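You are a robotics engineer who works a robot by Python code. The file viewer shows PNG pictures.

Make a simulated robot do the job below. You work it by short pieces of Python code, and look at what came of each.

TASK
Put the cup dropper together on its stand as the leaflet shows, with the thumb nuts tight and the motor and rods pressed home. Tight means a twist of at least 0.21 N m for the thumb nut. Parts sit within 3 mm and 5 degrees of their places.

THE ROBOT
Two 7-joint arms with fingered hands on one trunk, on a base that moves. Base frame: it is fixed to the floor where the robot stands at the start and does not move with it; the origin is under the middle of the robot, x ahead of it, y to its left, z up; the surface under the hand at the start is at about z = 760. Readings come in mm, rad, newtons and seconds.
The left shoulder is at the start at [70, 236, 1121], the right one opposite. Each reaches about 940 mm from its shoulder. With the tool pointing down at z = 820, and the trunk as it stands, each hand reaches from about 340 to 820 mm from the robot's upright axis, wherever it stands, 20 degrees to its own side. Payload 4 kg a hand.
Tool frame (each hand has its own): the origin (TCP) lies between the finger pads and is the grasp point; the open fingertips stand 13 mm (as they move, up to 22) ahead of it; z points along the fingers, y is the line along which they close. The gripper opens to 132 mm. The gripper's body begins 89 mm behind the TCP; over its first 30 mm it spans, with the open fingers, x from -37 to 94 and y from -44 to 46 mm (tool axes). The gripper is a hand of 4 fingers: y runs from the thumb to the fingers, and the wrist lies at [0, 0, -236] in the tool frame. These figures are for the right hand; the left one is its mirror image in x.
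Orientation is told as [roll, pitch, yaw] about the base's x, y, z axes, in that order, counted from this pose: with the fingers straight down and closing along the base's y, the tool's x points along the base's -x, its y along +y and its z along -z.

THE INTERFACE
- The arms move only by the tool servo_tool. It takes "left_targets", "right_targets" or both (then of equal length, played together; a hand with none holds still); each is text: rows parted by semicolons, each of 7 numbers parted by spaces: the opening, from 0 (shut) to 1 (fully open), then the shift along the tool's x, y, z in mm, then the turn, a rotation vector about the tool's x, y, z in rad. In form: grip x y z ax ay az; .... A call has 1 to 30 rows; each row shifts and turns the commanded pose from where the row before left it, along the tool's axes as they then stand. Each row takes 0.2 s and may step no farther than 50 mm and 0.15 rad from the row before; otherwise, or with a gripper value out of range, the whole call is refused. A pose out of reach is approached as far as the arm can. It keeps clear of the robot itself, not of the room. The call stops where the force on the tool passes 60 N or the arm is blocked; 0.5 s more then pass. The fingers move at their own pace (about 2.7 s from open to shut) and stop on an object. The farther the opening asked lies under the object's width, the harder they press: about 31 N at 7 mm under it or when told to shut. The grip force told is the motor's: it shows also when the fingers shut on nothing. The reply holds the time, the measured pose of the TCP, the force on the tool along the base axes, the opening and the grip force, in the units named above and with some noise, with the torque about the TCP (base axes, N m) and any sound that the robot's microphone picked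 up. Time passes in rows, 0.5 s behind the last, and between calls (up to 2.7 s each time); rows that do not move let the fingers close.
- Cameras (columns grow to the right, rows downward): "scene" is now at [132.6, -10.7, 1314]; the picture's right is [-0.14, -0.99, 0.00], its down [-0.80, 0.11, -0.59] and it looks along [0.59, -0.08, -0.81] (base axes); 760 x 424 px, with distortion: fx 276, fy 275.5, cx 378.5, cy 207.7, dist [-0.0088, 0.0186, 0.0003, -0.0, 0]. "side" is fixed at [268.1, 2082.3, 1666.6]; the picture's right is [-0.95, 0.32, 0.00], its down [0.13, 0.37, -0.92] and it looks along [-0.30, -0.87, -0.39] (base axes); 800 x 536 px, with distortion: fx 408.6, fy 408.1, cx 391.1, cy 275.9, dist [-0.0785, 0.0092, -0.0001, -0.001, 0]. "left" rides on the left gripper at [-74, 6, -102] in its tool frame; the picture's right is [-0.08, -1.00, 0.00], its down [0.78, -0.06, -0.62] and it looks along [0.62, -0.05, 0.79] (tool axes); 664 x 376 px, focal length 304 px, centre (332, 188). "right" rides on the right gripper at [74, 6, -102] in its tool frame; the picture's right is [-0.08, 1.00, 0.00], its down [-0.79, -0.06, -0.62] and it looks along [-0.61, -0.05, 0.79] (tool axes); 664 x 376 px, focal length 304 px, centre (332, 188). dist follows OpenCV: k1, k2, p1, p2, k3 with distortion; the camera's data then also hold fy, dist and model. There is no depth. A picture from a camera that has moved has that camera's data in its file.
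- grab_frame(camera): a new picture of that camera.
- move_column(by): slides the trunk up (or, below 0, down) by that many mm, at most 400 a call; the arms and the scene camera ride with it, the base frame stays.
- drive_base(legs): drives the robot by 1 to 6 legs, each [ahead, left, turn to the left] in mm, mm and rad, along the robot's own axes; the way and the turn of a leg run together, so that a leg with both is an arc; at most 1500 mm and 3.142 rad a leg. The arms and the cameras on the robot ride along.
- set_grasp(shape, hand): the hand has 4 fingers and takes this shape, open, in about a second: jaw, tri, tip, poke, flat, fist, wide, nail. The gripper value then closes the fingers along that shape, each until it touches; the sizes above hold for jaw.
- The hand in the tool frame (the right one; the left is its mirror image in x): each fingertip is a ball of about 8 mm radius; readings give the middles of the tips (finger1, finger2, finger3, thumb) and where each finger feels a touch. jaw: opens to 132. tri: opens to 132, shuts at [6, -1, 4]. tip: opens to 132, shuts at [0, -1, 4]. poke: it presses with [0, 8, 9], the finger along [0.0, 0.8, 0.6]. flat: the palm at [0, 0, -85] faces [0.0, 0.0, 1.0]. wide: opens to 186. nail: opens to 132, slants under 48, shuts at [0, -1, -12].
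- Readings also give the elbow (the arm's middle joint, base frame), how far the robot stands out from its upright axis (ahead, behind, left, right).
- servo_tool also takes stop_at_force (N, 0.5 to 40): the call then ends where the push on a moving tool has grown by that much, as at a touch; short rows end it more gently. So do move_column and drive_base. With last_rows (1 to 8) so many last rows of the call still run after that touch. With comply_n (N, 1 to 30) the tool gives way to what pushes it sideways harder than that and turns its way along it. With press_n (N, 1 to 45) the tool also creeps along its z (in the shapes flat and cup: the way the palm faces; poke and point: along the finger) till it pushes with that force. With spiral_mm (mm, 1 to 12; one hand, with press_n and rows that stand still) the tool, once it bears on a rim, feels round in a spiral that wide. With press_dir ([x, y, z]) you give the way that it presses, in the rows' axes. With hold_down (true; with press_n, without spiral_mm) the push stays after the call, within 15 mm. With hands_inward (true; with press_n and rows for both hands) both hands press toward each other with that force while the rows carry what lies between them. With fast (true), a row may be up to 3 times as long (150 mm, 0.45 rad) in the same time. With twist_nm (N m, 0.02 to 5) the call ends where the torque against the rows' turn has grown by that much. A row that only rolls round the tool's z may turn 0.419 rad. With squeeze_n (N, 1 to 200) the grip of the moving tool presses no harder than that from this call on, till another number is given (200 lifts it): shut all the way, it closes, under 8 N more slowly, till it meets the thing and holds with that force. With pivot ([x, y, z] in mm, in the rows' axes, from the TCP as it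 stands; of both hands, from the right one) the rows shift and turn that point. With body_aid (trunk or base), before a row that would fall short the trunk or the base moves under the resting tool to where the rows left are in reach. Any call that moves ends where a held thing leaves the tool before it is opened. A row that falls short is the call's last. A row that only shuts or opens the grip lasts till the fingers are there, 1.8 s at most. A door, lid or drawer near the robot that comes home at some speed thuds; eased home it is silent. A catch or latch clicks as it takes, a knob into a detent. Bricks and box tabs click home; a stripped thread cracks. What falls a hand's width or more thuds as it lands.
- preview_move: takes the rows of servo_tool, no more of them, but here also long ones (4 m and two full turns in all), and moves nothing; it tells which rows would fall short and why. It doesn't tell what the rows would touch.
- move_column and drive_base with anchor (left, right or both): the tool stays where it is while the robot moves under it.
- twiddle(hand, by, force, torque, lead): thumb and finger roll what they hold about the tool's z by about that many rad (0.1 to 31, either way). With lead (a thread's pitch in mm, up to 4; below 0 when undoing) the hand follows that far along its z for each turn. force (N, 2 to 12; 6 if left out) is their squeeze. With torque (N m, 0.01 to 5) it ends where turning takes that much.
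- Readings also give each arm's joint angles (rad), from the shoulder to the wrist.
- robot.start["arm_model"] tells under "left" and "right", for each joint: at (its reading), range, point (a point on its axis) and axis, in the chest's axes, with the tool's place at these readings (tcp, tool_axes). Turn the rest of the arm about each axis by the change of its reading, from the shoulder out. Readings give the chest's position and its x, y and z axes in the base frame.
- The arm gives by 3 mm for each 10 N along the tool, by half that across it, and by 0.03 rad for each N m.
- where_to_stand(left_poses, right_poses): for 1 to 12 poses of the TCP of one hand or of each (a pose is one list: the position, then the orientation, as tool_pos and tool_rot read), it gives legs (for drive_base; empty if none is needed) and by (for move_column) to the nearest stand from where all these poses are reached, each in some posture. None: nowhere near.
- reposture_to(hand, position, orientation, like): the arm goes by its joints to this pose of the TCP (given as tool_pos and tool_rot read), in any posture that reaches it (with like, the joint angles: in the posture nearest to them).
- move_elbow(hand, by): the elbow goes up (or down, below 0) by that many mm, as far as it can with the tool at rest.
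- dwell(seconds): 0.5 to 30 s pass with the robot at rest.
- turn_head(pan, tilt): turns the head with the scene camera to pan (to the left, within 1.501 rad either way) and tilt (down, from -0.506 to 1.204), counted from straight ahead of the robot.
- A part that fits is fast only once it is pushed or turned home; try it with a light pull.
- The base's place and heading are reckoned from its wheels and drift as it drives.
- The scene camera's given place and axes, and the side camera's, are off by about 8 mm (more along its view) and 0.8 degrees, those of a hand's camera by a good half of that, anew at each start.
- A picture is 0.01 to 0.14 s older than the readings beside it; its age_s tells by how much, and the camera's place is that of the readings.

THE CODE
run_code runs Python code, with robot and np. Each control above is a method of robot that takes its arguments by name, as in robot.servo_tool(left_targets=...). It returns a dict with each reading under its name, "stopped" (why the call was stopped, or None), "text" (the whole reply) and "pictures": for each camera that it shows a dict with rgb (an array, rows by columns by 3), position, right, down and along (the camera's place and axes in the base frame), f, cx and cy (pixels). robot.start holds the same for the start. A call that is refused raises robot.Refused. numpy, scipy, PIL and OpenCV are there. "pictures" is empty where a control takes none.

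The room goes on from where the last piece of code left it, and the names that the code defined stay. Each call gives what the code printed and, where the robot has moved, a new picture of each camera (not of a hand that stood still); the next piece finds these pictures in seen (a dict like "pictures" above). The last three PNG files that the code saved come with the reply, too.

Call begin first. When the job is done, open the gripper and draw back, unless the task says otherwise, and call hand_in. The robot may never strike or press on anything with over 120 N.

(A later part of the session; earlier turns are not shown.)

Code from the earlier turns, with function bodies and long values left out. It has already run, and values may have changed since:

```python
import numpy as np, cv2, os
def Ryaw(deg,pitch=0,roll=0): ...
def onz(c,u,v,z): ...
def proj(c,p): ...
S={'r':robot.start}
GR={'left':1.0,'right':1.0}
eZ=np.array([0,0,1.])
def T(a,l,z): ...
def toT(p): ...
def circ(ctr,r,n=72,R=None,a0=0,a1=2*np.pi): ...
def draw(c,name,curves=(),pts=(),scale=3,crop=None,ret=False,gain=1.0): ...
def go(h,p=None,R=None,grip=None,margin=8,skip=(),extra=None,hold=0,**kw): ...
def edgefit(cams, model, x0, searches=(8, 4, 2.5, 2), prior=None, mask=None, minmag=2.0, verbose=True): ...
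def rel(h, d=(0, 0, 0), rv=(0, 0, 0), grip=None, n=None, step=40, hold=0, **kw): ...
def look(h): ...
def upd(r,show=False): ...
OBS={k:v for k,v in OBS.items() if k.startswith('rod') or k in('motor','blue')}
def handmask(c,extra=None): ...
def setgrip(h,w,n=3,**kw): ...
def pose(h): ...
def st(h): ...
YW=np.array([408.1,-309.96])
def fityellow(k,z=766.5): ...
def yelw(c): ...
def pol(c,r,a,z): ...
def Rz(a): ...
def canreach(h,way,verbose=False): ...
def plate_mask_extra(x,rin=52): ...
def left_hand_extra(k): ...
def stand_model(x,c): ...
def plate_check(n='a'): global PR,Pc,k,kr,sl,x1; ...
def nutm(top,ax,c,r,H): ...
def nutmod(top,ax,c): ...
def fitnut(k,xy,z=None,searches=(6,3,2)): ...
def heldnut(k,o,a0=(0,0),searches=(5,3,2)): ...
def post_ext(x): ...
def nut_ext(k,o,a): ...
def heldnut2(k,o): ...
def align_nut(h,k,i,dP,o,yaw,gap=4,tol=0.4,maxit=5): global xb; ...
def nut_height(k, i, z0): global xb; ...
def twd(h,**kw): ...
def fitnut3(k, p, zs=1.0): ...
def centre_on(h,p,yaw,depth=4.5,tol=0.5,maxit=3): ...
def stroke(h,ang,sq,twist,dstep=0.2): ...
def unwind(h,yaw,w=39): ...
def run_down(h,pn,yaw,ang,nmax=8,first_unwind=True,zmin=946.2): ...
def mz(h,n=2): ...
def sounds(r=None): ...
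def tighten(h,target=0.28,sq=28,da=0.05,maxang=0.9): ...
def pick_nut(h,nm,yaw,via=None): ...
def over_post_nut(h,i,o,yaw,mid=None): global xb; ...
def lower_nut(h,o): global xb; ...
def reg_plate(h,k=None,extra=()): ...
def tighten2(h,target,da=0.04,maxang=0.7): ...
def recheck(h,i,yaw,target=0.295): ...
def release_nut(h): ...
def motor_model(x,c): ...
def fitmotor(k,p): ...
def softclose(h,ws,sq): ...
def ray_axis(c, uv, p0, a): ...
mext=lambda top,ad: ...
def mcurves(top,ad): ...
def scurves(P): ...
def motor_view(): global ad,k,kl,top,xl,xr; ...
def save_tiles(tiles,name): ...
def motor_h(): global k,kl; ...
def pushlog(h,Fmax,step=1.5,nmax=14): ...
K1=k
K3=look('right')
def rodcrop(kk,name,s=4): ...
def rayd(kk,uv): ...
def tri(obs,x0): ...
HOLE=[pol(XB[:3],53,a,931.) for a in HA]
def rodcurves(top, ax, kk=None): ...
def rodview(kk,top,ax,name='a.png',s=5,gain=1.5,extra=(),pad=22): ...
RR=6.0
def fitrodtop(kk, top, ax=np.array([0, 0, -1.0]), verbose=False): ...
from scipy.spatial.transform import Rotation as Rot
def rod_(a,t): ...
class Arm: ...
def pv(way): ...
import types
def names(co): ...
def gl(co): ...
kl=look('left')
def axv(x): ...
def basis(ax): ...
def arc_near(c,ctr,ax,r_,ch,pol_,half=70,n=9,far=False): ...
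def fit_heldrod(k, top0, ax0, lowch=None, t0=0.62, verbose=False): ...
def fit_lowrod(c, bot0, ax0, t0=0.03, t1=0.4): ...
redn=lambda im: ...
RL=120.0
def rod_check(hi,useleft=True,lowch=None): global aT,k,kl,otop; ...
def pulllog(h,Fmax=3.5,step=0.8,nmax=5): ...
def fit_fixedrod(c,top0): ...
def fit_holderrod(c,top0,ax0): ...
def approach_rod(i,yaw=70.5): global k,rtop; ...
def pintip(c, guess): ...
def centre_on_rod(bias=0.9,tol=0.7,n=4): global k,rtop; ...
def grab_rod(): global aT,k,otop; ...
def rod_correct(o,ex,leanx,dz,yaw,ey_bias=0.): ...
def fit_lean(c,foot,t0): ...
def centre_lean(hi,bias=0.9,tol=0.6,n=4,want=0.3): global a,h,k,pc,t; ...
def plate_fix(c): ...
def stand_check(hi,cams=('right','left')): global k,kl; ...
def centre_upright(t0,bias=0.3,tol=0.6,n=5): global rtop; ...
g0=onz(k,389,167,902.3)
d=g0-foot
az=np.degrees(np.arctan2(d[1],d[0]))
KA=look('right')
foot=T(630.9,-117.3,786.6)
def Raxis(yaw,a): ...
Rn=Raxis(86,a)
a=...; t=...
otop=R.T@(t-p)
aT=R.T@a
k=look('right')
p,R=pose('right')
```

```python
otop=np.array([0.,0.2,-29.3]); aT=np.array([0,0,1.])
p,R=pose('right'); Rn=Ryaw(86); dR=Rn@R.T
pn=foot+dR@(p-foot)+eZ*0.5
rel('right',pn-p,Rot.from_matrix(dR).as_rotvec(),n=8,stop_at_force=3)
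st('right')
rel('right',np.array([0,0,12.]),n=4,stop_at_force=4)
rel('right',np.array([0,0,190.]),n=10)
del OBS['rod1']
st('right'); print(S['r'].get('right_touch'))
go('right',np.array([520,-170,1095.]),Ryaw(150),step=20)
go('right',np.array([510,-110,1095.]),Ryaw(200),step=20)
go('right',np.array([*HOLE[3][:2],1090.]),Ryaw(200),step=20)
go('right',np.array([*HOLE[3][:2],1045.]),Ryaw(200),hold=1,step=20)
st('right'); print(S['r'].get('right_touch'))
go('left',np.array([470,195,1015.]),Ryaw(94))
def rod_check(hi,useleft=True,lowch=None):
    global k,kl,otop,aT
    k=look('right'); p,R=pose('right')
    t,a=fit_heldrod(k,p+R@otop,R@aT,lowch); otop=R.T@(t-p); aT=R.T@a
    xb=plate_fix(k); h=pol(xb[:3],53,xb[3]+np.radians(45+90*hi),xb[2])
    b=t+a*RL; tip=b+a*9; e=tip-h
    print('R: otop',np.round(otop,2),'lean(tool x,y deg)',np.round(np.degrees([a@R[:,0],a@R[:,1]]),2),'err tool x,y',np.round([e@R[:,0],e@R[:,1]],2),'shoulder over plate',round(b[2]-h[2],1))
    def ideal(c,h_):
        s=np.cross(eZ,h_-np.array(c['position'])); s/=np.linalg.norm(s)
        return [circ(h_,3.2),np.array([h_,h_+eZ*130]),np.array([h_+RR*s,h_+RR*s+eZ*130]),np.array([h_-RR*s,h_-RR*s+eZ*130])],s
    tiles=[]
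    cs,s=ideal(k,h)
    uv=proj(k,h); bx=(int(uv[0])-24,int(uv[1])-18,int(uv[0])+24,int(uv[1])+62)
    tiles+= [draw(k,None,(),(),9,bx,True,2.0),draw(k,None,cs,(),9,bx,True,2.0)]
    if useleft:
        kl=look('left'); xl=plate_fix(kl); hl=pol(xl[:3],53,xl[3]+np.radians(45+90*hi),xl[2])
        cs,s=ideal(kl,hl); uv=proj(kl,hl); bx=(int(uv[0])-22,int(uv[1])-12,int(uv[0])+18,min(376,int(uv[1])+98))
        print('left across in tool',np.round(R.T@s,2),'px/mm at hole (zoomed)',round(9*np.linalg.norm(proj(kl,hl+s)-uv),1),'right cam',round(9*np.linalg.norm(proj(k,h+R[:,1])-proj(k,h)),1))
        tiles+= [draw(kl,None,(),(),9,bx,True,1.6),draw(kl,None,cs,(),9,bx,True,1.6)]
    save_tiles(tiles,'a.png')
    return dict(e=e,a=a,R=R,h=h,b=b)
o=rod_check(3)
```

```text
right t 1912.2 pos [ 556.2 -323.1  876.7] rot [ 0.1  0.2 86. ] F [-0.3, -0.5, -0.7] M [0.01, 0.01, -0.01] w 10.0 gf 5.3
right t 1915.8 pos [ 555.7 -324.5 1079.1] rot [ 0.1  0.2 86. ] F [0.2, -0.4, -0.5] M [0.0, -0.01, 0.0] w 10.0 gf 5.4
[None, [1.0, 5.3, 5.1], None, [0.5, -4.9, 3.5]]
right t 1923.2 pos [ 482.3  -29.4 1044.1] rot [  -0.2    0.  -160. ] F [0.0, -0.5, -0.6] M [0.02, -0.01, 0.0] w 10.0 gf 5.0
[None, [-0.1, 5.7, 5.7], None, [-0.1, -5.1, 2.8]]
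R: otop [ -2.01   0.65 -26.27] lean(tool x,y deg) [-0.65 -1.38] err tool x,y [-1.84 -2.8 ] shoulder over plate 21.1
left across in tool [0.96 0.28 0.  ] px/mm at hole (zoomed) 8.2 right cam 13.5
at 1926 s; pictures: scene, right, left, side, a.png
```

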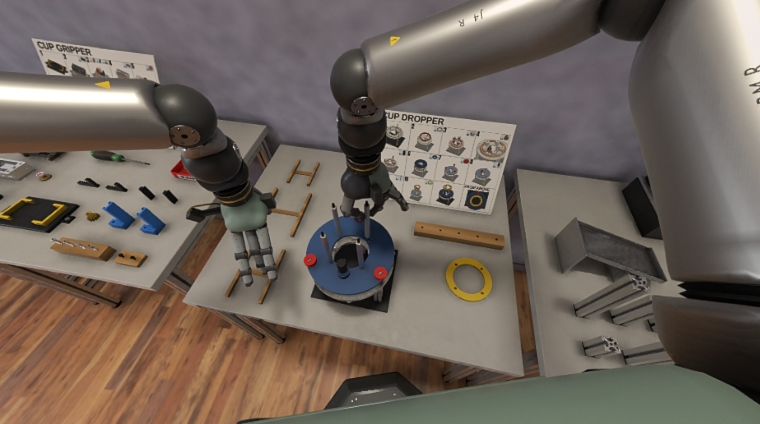

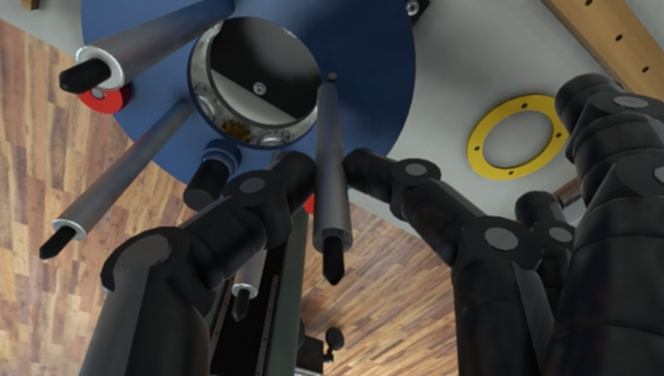

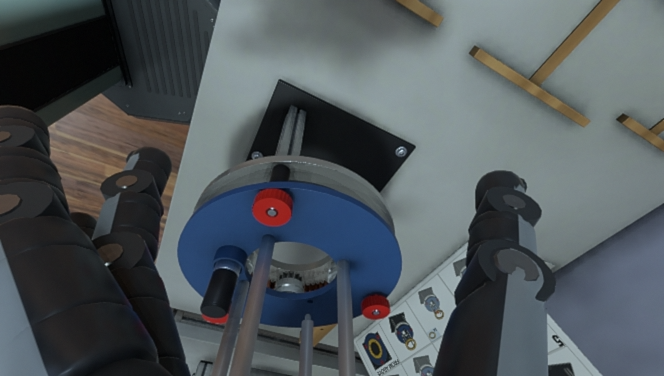

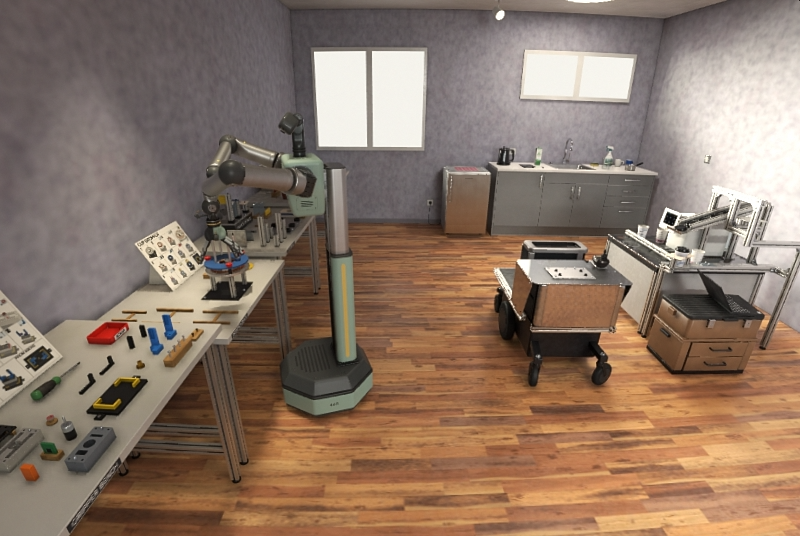

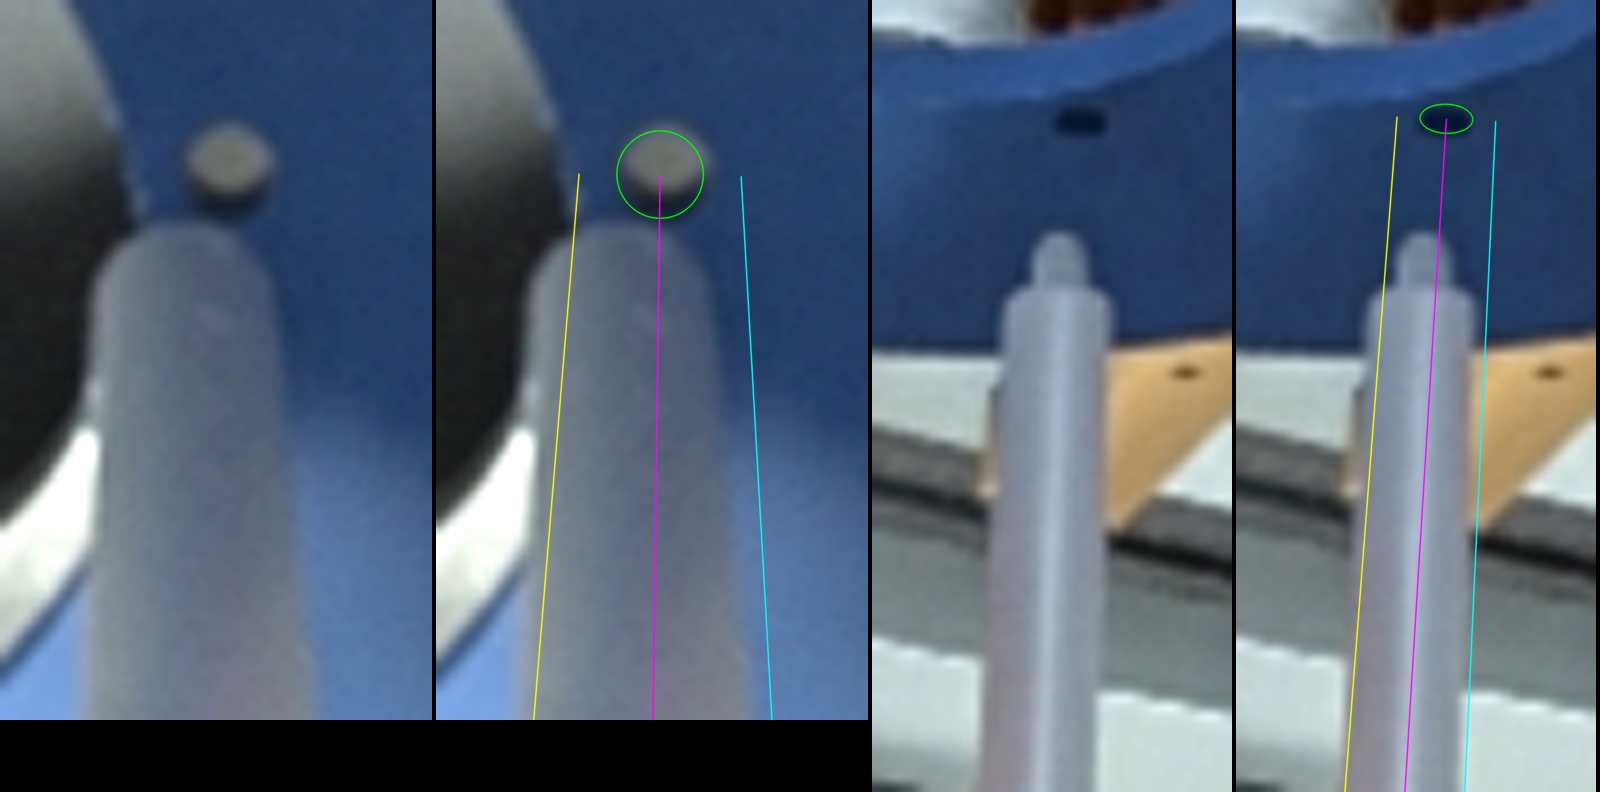

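```python
rod_correct(o,-0.5,-0.8,-11.5,200,-0.35)
st('right')
o=rod_check(3)
```

```text
move [ -0.56  -0.59 -11.44] turn [-1.23 -1.18  0.04]
right t 1927.3 pos [ 482.2  -29.5 1032.2] rot [   1.4    0.6 -160. ] F [0.6, -0.6, -0.2] M [0.04, -0.01, 0.05] w 10.0 gf 5.3
R: otop [ -2.26   0.59 -26.21] lean(tool x,y deg) [ 0.19 -1.29] err tool x,y [0.13 0.04] shoulder over plate 8.6
left across in tool [0.96 0.28 0.02] px/mm at hole (zoomed) 8.2 right cam 14.2
at 1928 s; pictures: scene, right, side, a.png
```

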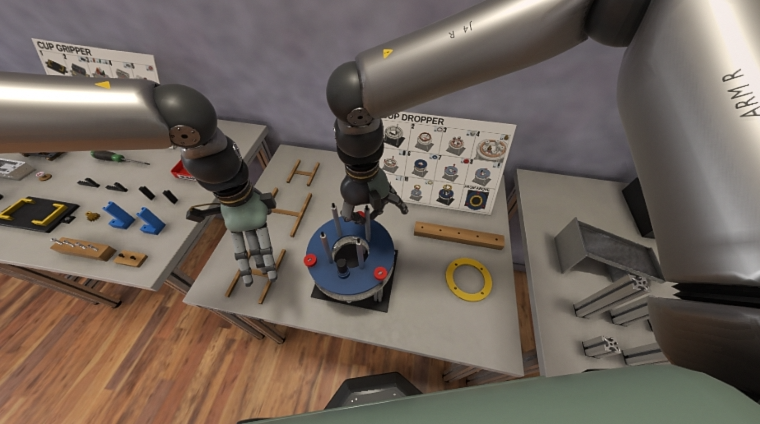

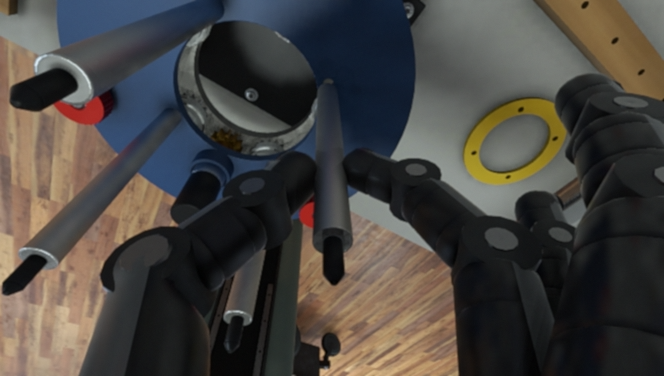

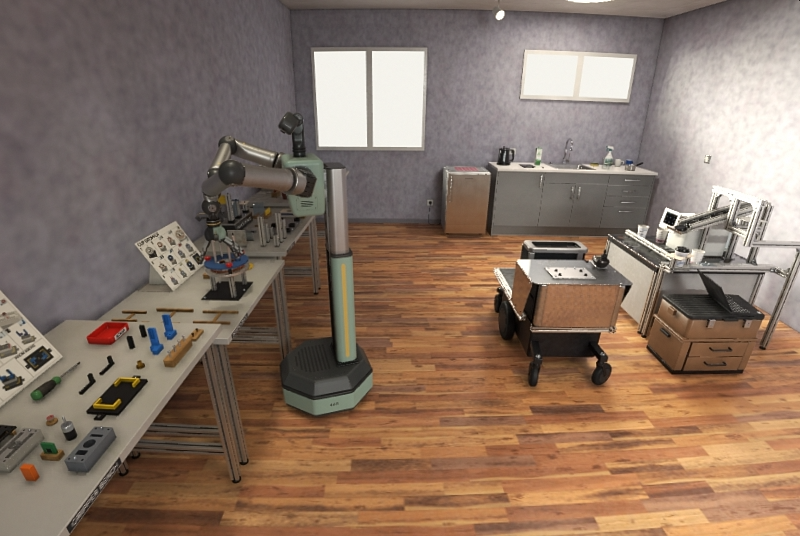

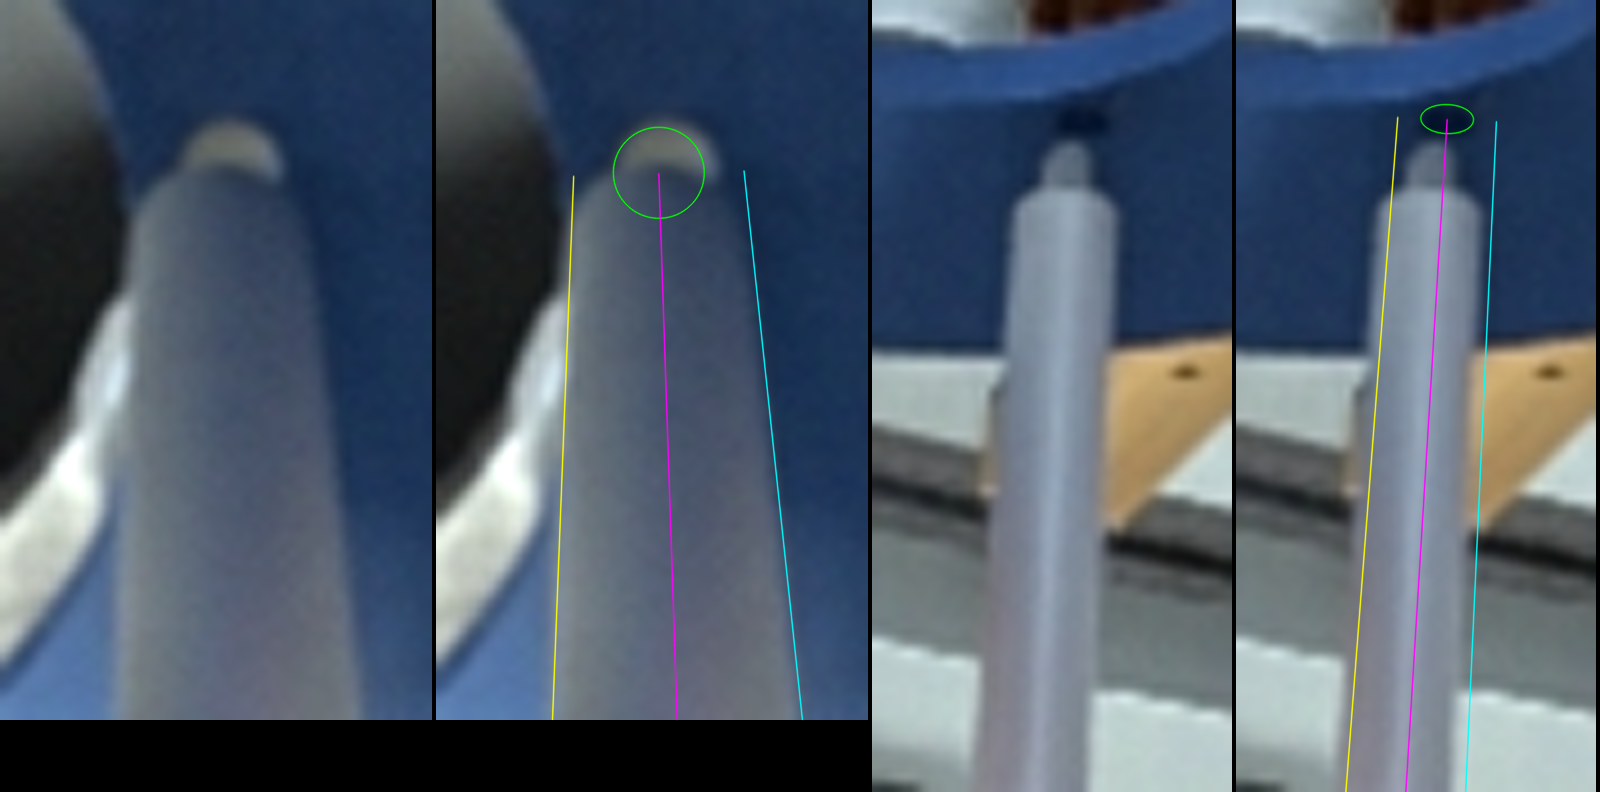

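```python
p,R=pose('right')
rel('right',1.1*R[:,0]+0.7*R[:,1]+np.array([0,0,-1.5]),n=2,stop_at_force=3)
st('right')
r=rel('right',np.array([0,0,-12.5]),n=10,stop_at_force=3.5)
st('right'); print(S['r'].get('right_touch'))
stand_check(3)
```

```text
right t 1928.8 pos [ 482.   -29.6 1032.3] rot [   1.4    0.6 -160. ] F [-0.4, 0.6, 0.2] M [0.0, 0.0, -0.01] w 10.0 gf 4.8
STOPPED: stopped in row 10 (right hand): the force on the tool changed by as much as was asked; the commanded pose now 
  > heard: snap
right t 1931.5 pos [ 482.3  -31.2 1022.6] rot [   1.4    0.5 -160. ] F [-0.3, 0.7, -0.4] M [-0.02, 0.01, 0.0] w 7.7 gf 4.9
[None, [0.0, 6.4, 3.4], None, [-0.4, -5.9, 2.2]]
right [457.61  17.22 929.82  -0.33] [481.1 -30.3 929.8]
left [458.46  16.01 929.16  -0.33] [481.9 -31.5 929.2]
at 1933 s; pictures: scene, right, side, a.png
```

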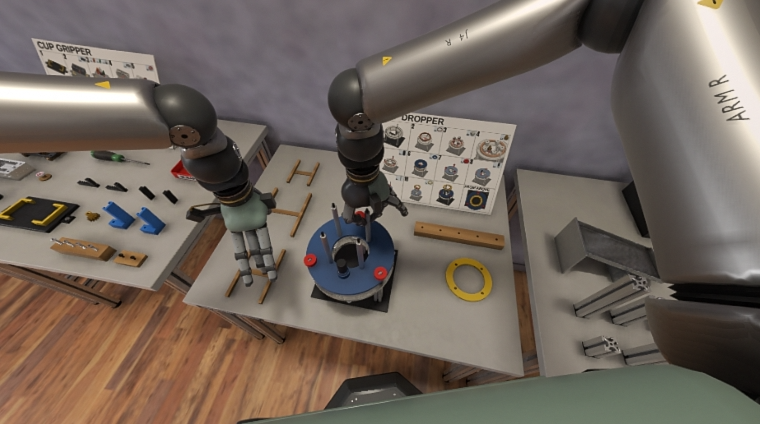

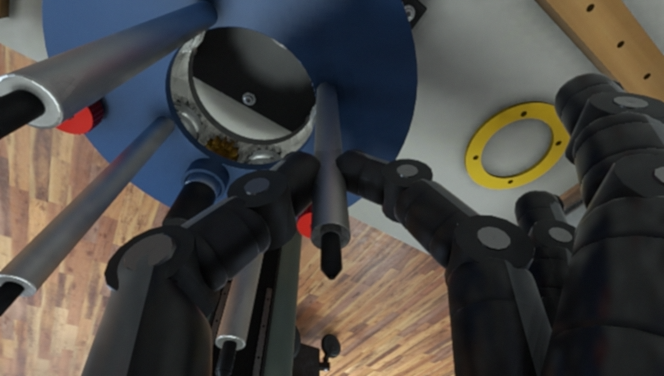

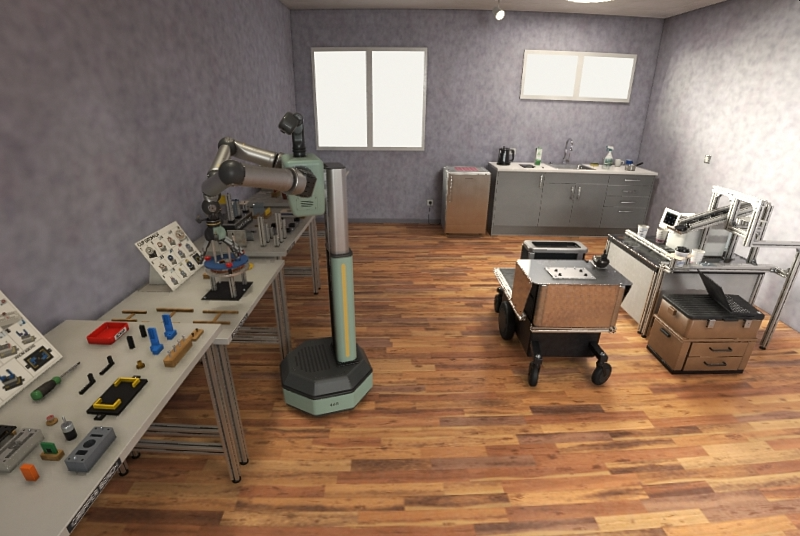

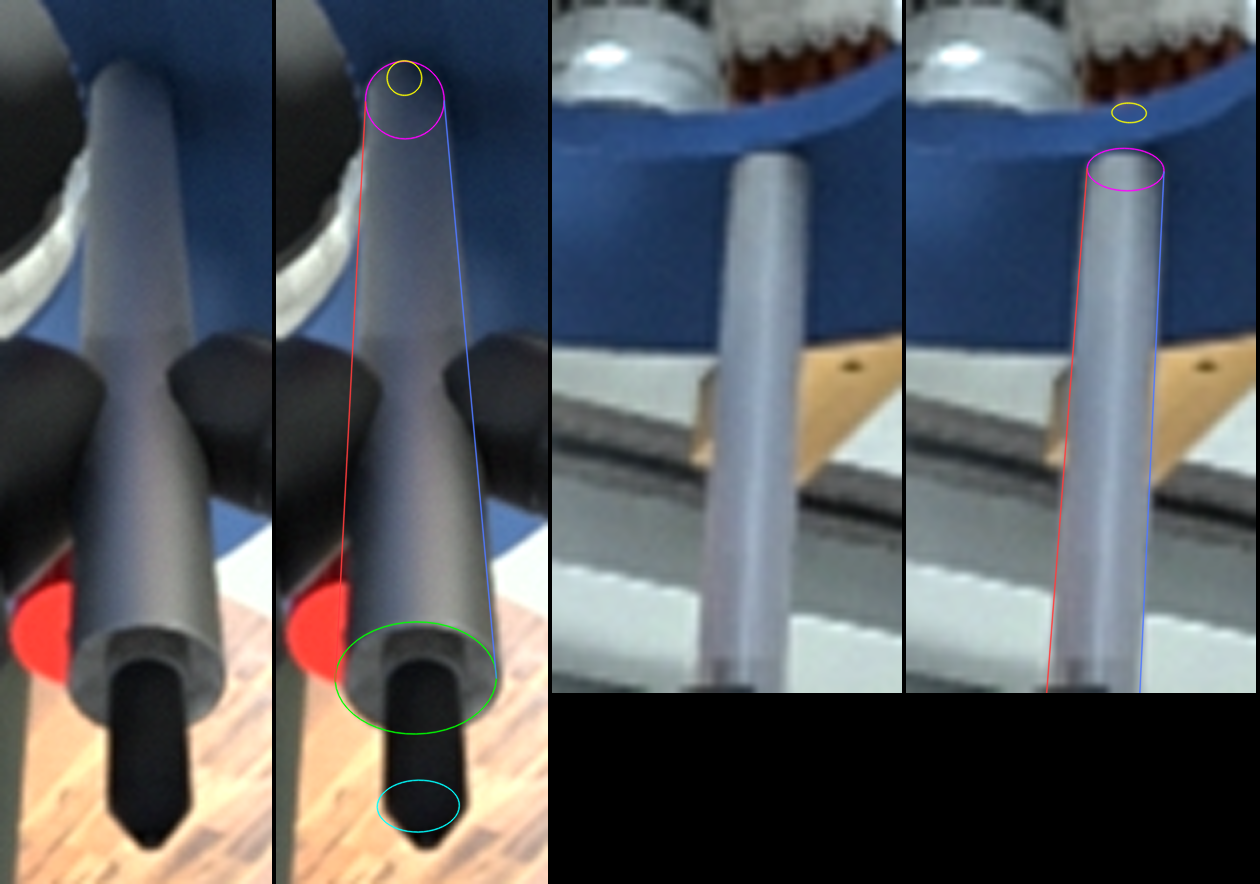

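```python
g=GR['right']
upd(robot.servo_tool(right_targets=';'.join([f"{g} 0 0 0.3 0 0 0"]*4),squeeze_n=10))
st('right')
o=pushlog('right',7,1.2,6)
rel('right',np.array([0,0,2.5]),n=1)
pulllog('right',2.0,1.0,7)
o=pushlog('right',3,1.4,6)
setgrip('right',34,3)
st('right')
stand_check(3)
OBS['prod3']=(HOLE[3][:2].copy(),7,1066)
p,R=pose('right')
rel('right',np.array([0,0,85.]),n=6)
st('right')
```

```text
right t 1933.4 pos [ 482.4  -31.2 1022.1] rot [   1.4    0.6 -160. ] F [0.0, -0.1, 2.1] M [-0.01, -0.01, -0.03] w 6.8 gf 10.2
0 p [ 483.2  -29.6 1021.2] F [-0.1 -0.   4.1] M [-0.01, 0.02, -0.05] tips [-0.4  8.   2.7] [  0.4 -10.9   1.9] w 6.8
1 p [ 483.2  -29.5 1020.8] F [-0.1 -0.8  6. ] M [0.0, -0.01, -0.02] tips [-0.4  8.   2.7] [  0.4 -10.9   1.9] w 6.8
2 p [ 482.9  -29.9 1020.4] F [-1.6 -0.6  8.1] M [-0.01, 0.01, 0.01] tips [-0.4  8.   2.7] [  0.4 -10.9   1.9] w 7.1
pull [ 481.8  -30.  1021.9] [-0.45, -0.04, 2.55] 6.8 10.2
pull [ 481.7  -30.  1022.4] [-0.18, 0.2, -0.22] 6.6 10.1
pull [ 482.   -29.3 1022.3] [-0.64, 0.27, -2.66] 6.1 9.4
0 p [ 482.   -29.3 1022.1] F [-0.5  0.3 -1.8] M [0.02, -0.01, -0.02] tips [-0.1  8.2  4.1] [  0.7 -10.    2.8] w 6.4
1 p [ 483.4  -29.5 1021.4] F [-0.6  0.4  0.8] M [-0.03, 0.01, -0.01] tips [-0.1  8.2  4.1] [  0.4 -10.1   2. ] w 6.6
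2 p [ 482.5  -29.6 1021.2] F [-0.1  0.6  4. ] M [-0.01, -0.03, 0.01] tips [0.4 7.8 2.9] [  0.4 -10.1   2. ] w 7.1
right t 1944.0 pos [ 482.5  -29.7 1021.5] rot [   1.4    0.6 -160. ] F [0.0, 0.0, 0.9] M [0.02, 0.03, 0.01] w 33.1 gf 0.1
right [457.79  18.19 929.73  -0.33] [481.3 -29.3 929.7]
left [458.32  16.04 929.21  -0.33] [481.8 -31.5 929.2]
right t 1946.8 pos [ 481.9  -30.5 1104.2] rot [   1.4    0.6 -160. ] F [0.4, -0.2, 0.1] M [0.0, -0.02, -0.02] w 33.1 gf 0.0
at 1947 s; pictures: scene, right, side, a.png
```

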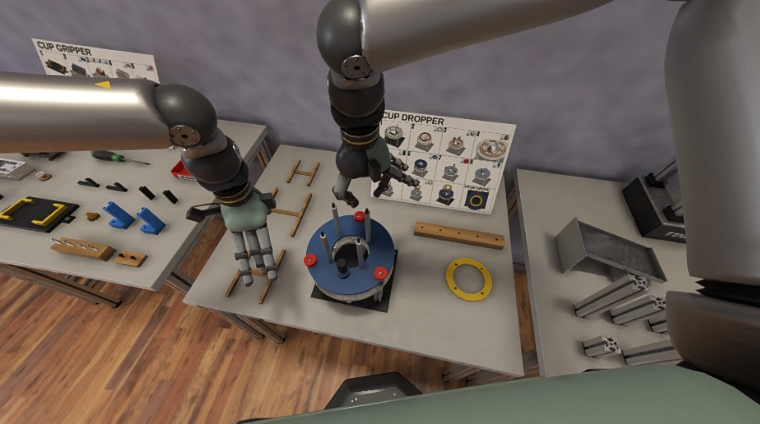

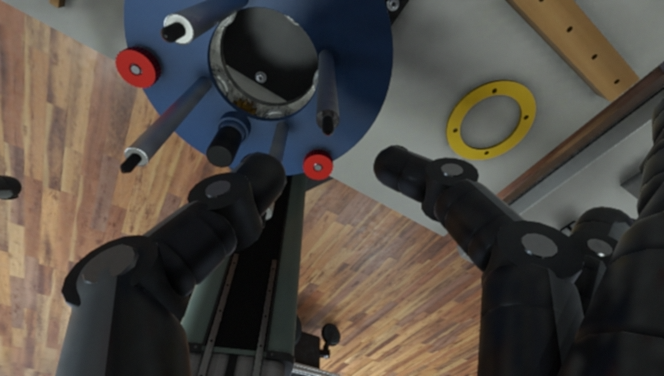

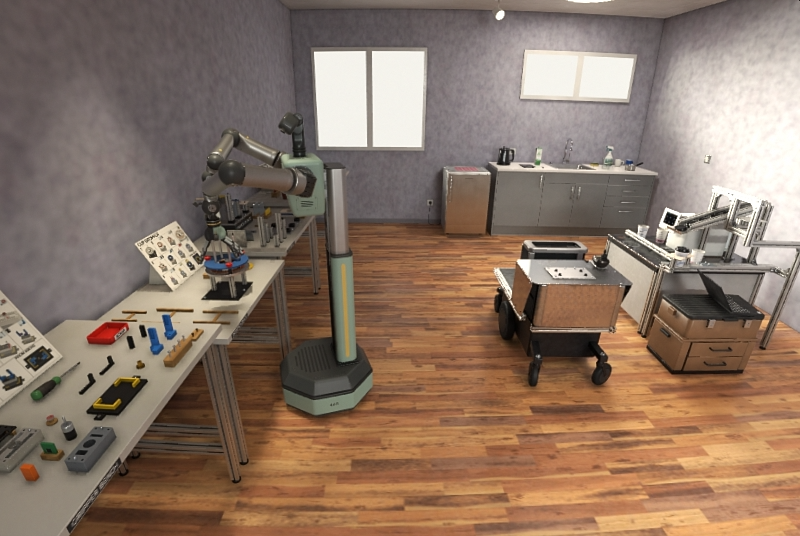

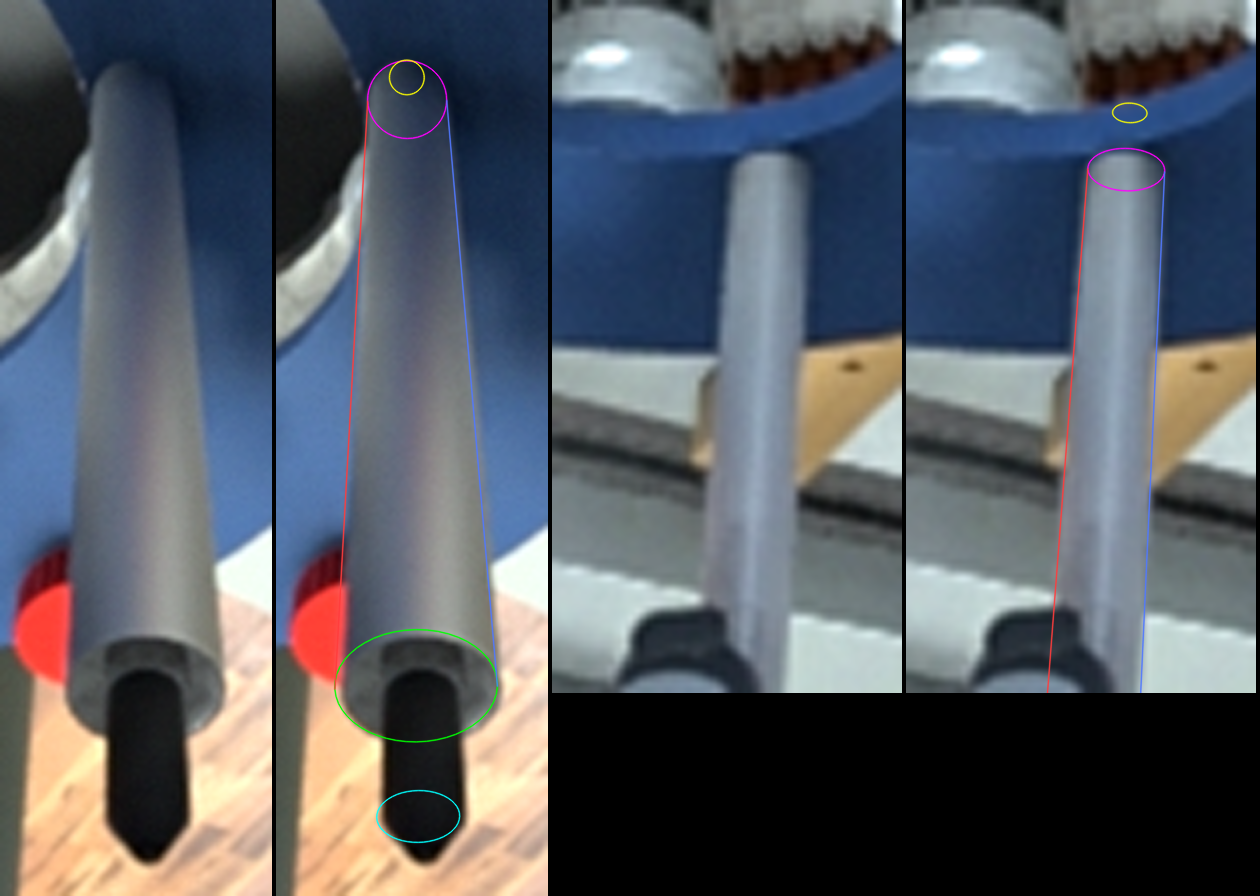

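```python
go('right',np.array([440,-170,1110.]),Ryaw(180))
YC=np.array([408.,-310.,766.5])
def ypinch(c,az): return pol(c,55.5,np.radians(az),c[2])
for az in (251,161,71): print(az,canreach('right',[(ypinch(YC,az)+eZ*100,Ryaw(az-90)),(ypinch(YC,az)-eZ*12,Ryaw(az-90))])[:150])
go('right',ypinch(YC,251)+eZ*110,Ryaw(161))
upd(robot.set_grasp(shape='nail',hand='right')); GR['right']=1.0
for w in (48,36,30,24,18,30):
    setgrip('right',w,4); print(w,S['r']['right_gripper_width'],S['r']['right_fingertips'])
k=look('right')
fy=fityellow(k); print(fy)
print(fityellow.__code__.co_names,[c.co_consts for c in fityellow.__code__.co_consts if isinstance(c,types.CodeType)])
```

```text
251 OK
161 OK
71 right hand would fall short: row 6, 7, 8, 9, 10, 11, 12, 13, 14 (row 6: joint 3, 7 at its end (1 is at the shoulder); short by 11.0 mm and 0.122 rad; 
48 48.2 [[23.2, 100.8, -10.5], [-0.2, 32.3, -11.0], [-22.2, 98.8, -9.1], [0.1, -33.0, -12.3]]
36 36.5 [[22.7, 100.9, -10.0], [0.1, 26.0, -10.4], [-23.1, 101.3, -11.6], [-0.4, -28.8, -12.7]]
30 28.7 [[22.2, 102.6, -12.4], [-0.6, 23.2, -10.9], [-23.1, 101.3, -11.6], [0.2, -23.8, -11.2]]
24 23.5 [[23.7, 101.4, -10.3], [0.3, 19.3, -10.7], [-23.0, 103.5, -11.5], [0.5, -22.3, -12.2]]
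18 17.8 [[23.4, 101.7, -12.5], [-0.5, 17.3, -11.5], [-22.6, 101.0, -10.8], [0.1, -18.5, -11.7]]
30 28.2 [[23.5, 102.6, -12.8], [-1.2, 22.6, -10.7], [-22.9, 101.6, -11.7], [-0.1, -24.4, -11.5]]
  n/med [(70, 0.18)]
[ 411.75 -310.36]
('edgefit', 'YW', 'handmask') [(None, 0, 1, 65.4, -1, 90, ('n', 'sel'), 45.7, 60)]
at 1963 s; pictures: scene, right, side
```

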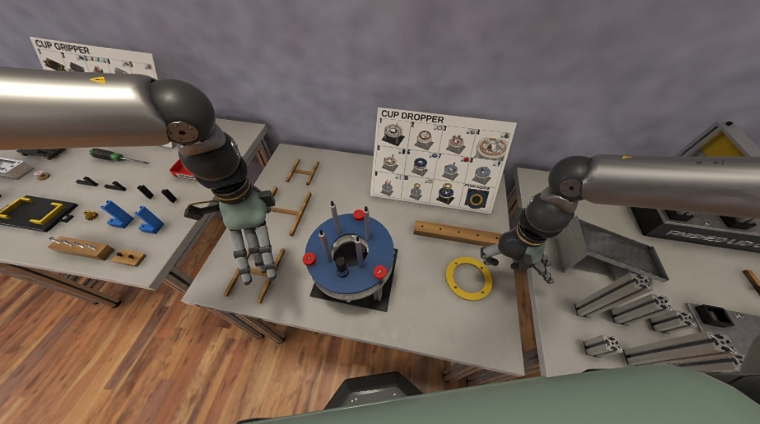

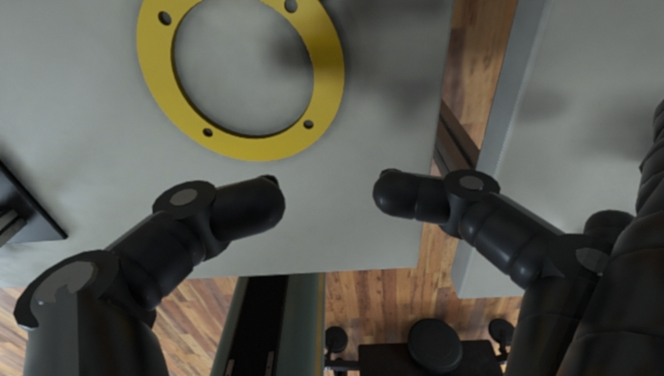

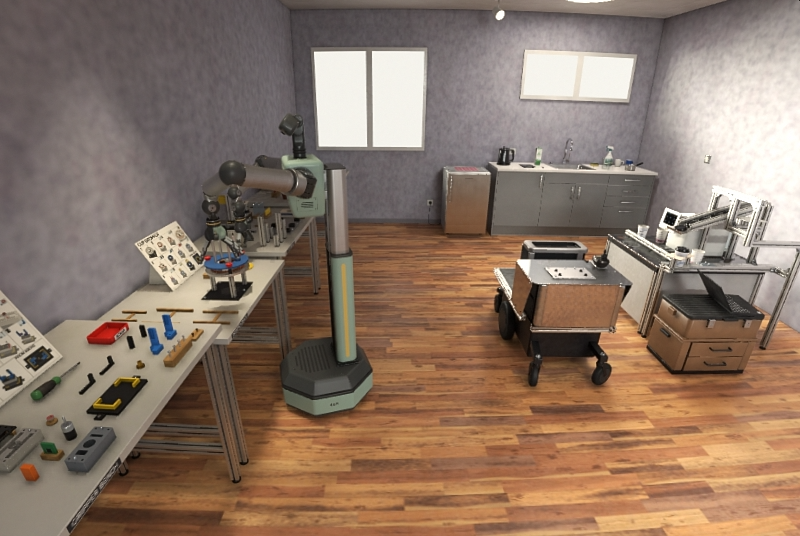

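```python
for uv in ((440,110),(430,200),(420,262)): print('my table edge',np.round(toT(onz(k,*uv,760.5)),0))
for uv in ((515,40),(480,165),(457,295)): print('neighbour top edge',np.round(toT(onz(k,*uv,760.5)),0))
for uv in ((535,40),(497,165),(470,290)): print('neighbour top edge b',np.round(toT(onz(k,*uv,760.5)),0))
print('ring',toT(np.r_[fy,0]))
YRO,YRI,YH,YT=65.4,45.7,3.5,5.0
def ymodel_frame(x):
    return np.array(x[:3]),Rot.from_rotvec([x[4],x[5],0]).as_matrix()@Rot.from_rotvec([0,0,x[3]]).as_matrix()
def ycurves(x):
    c,Q=ymodel_frame(x)
    cs=[circ(c,YRO,R=Q),circ(c,YRI,R=Q)]
    for i in range(4): cs.append(circ(c+Q@np.array([53*np.cos(i*np.pi/2),53*np.sin(i*np.pi/2),0]),YH,24,R=Q))
    return cs
xy=np.r_[fy,766.5,np.radians(26),0,0]
draw(k,'a.png',ycurves(xy),(),5,(120,0,370,175),False,1.3)
print(YW)
```

```text
my table edge [ 457. -290.  760.]
my table edge [ 371. -294.  760.]
my table edge [ 282. -294.  760.]
neighbour top edge [ 501. -330.  760.]
neighbour top edge [ 406. -330.  760.]
neighbour top edge [ 216. -346.  760.]
neighbour top edge b [ 500. -342.  760.]
neighbour top edge b [ 405. -344.  760.]
neighbour top edge b [ 226. -359.  760.]
ring [ 491.74 -155.11    0.  ]
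[ 408.1  -309.96]
at 1963 s; pictures: a.png
```

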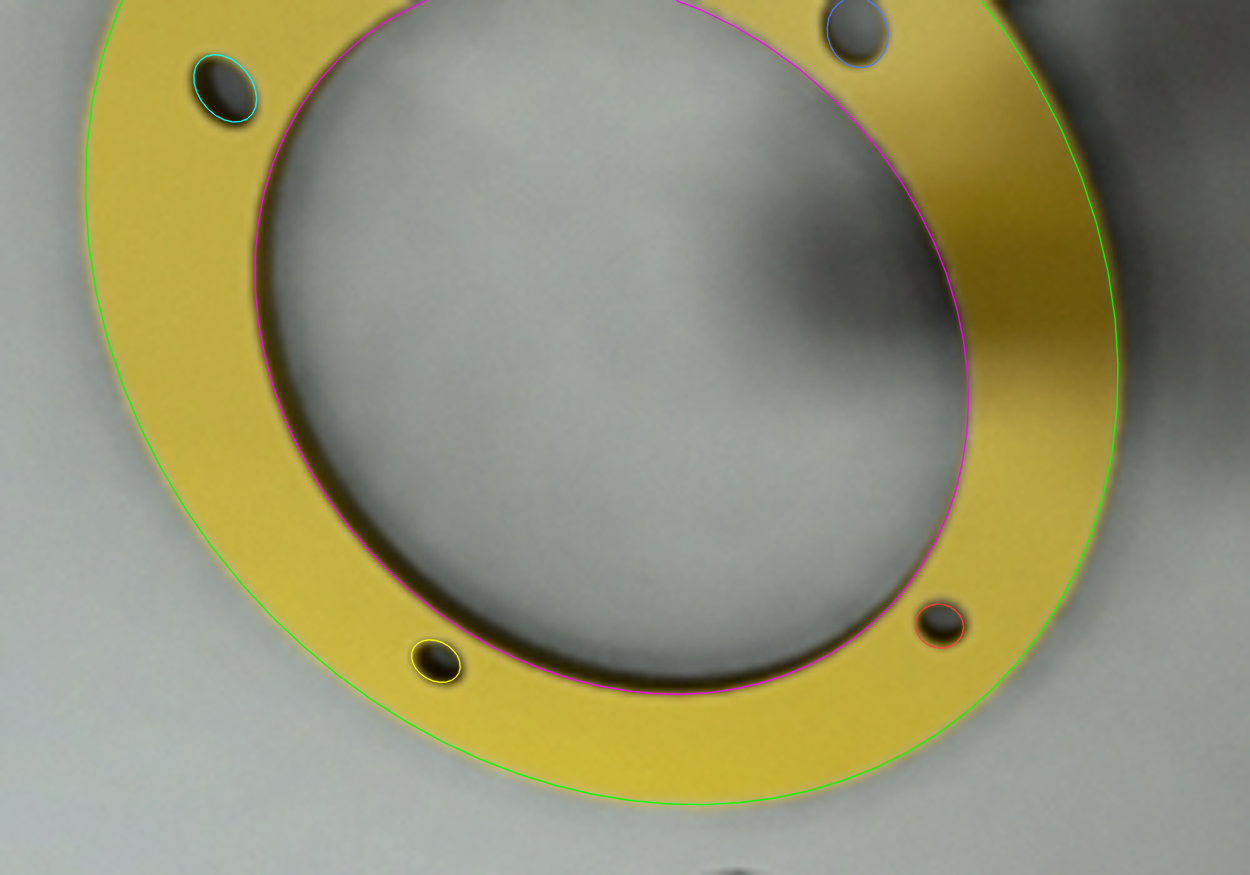

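```python
ln=[np.array([T(a_,-342.5,760.5) for a_ in np.linspace(400,800,9)]),np.array([T(a_,-291,760.5) for a_ in np.linspace(400,800,9)])]
save_tiles([draw(K3,None,ln,(),2,(0,0,400,376),True,1.5),draw(K1,None,ln,(),2,(0,0,400,376),True,1.5)],'a.png')
```

```text
at 1963 s; pictures: a.png
```

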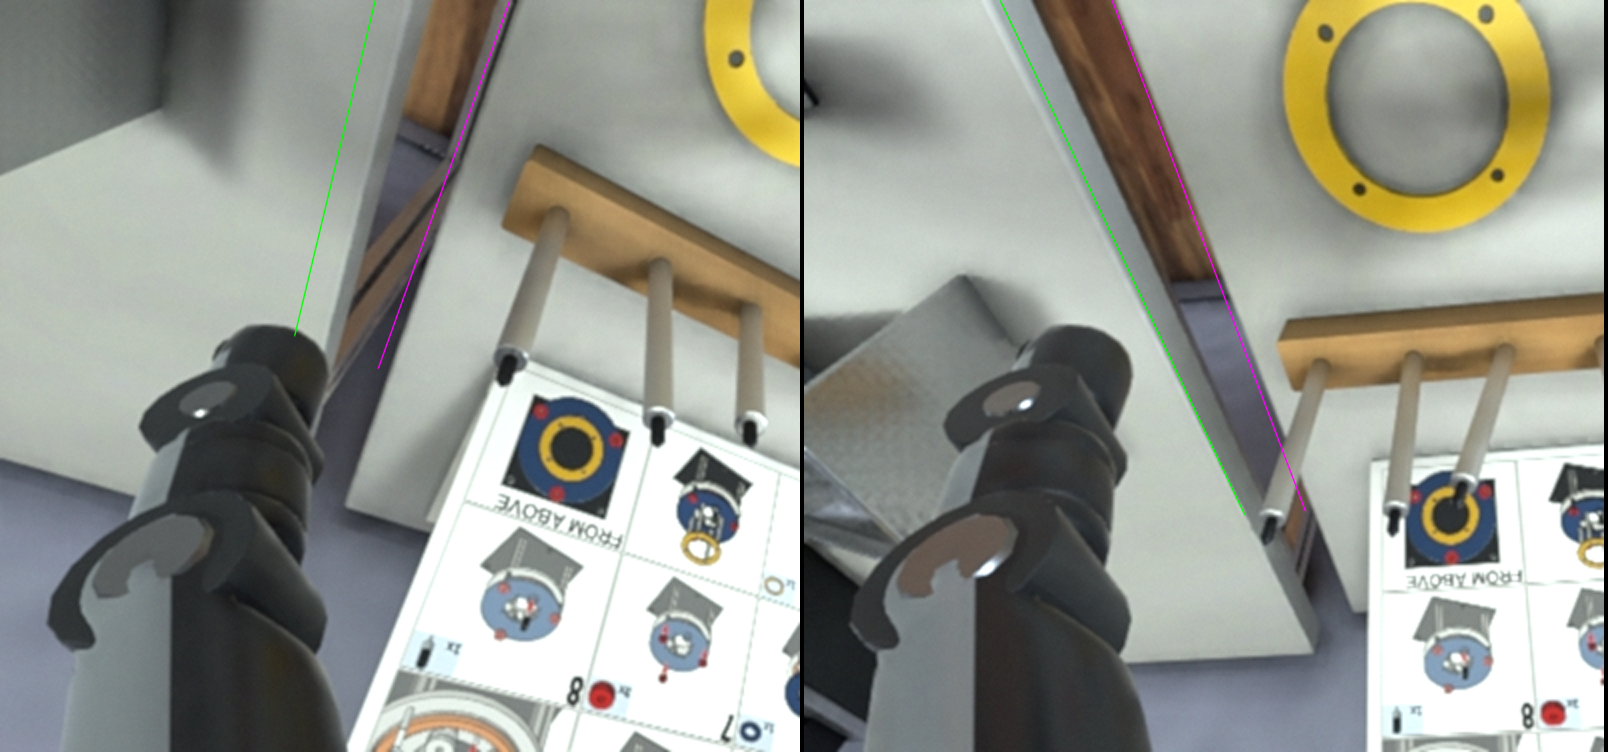

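```python
go('right',ypinch(YC,161)+eZ*110,Ryaw(116))
go('right',ypinch(YC,161)+eZ*60,Ryaw(71),hold=1)
def fit_y(cams,x0,free=(0,1,3),holes=True,searches=(6,4,2.5,2),verbose=False,sel=None,pz=None):
    x0=np.array(x0,float); free=list(free)
    def full(x):
        y=x0.copy(); y[free]=x; return y
    def mod(x,c):
        y=full(x); ctr,Q=ymodel_frame(y); cp=np.array(c['position'])
        out=[]
        for r_,pol_,n in ((YRO,-1,120),(YRI,1,90)):
            th=np.linspace(0,2*np.pi,n,endpoint=False); nn=(Q@np.array([np.cos(th),np.sin(th),0*th])).T
            pts=ctr+r_*nn; wall=nn*(-pol_)           # direction that the wall faces
            hidden=((cp-pts)*wall).sum(1)<0          # wall not seen: the top edge is the outline
            out.append((pts,nn,yelw,pol_,hidden))
        if holes:
            for i in range(4):
                hc=ctr+Q@np.array([53*np.cos(i*np.pi/2),53*np.sin(i*np.pi/2),0])
                th=np.linspace(0,2*np.pi,14,endpoint=False); nn=(Q@np.array([np.cos(th),np.sin(th),0*th])).T
                out.append((hc+YH*nn,nn,yelw,1))
        return out
    x=edgefit(cams,mod,x0[free],searches,pz and (lambda x: pz(full(x))),handmask,2.0,verbose)
    return full(x)
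k=look('right'); st('right')
xy=fit_y([k],np.r_[YC,np.radians(26),0,0],verbose=True); print(xy[:3],np.degrees(xy[3]))
xy2=fit_y([k],xy,free=(0,1,2,3),verbose=True); print(xy2[:3],np.degrees(xy2[3]))
draw(k,'a.png',ycurves(xy),(),3,(0,0,440,280),False,1.3)
```

```text
right t 1966.8 pos [ 356.6 -291.4  827.4] rot [ 0.1  0.2 71.1] F [-0.9, -0.6, -1.3] M [-0.04, -0.02, 0.03] w 28.2 gf 0.1
  n/med [(122, 0.26)]
[ 412.39 -311.19  766.5 ] 27.9018367203017
  n/med [(130, 0.27)]
[ 412.52 -311.29  766.35] 25.325895654961357
at 1967 s; pictures: scene, right, side, a.png
```

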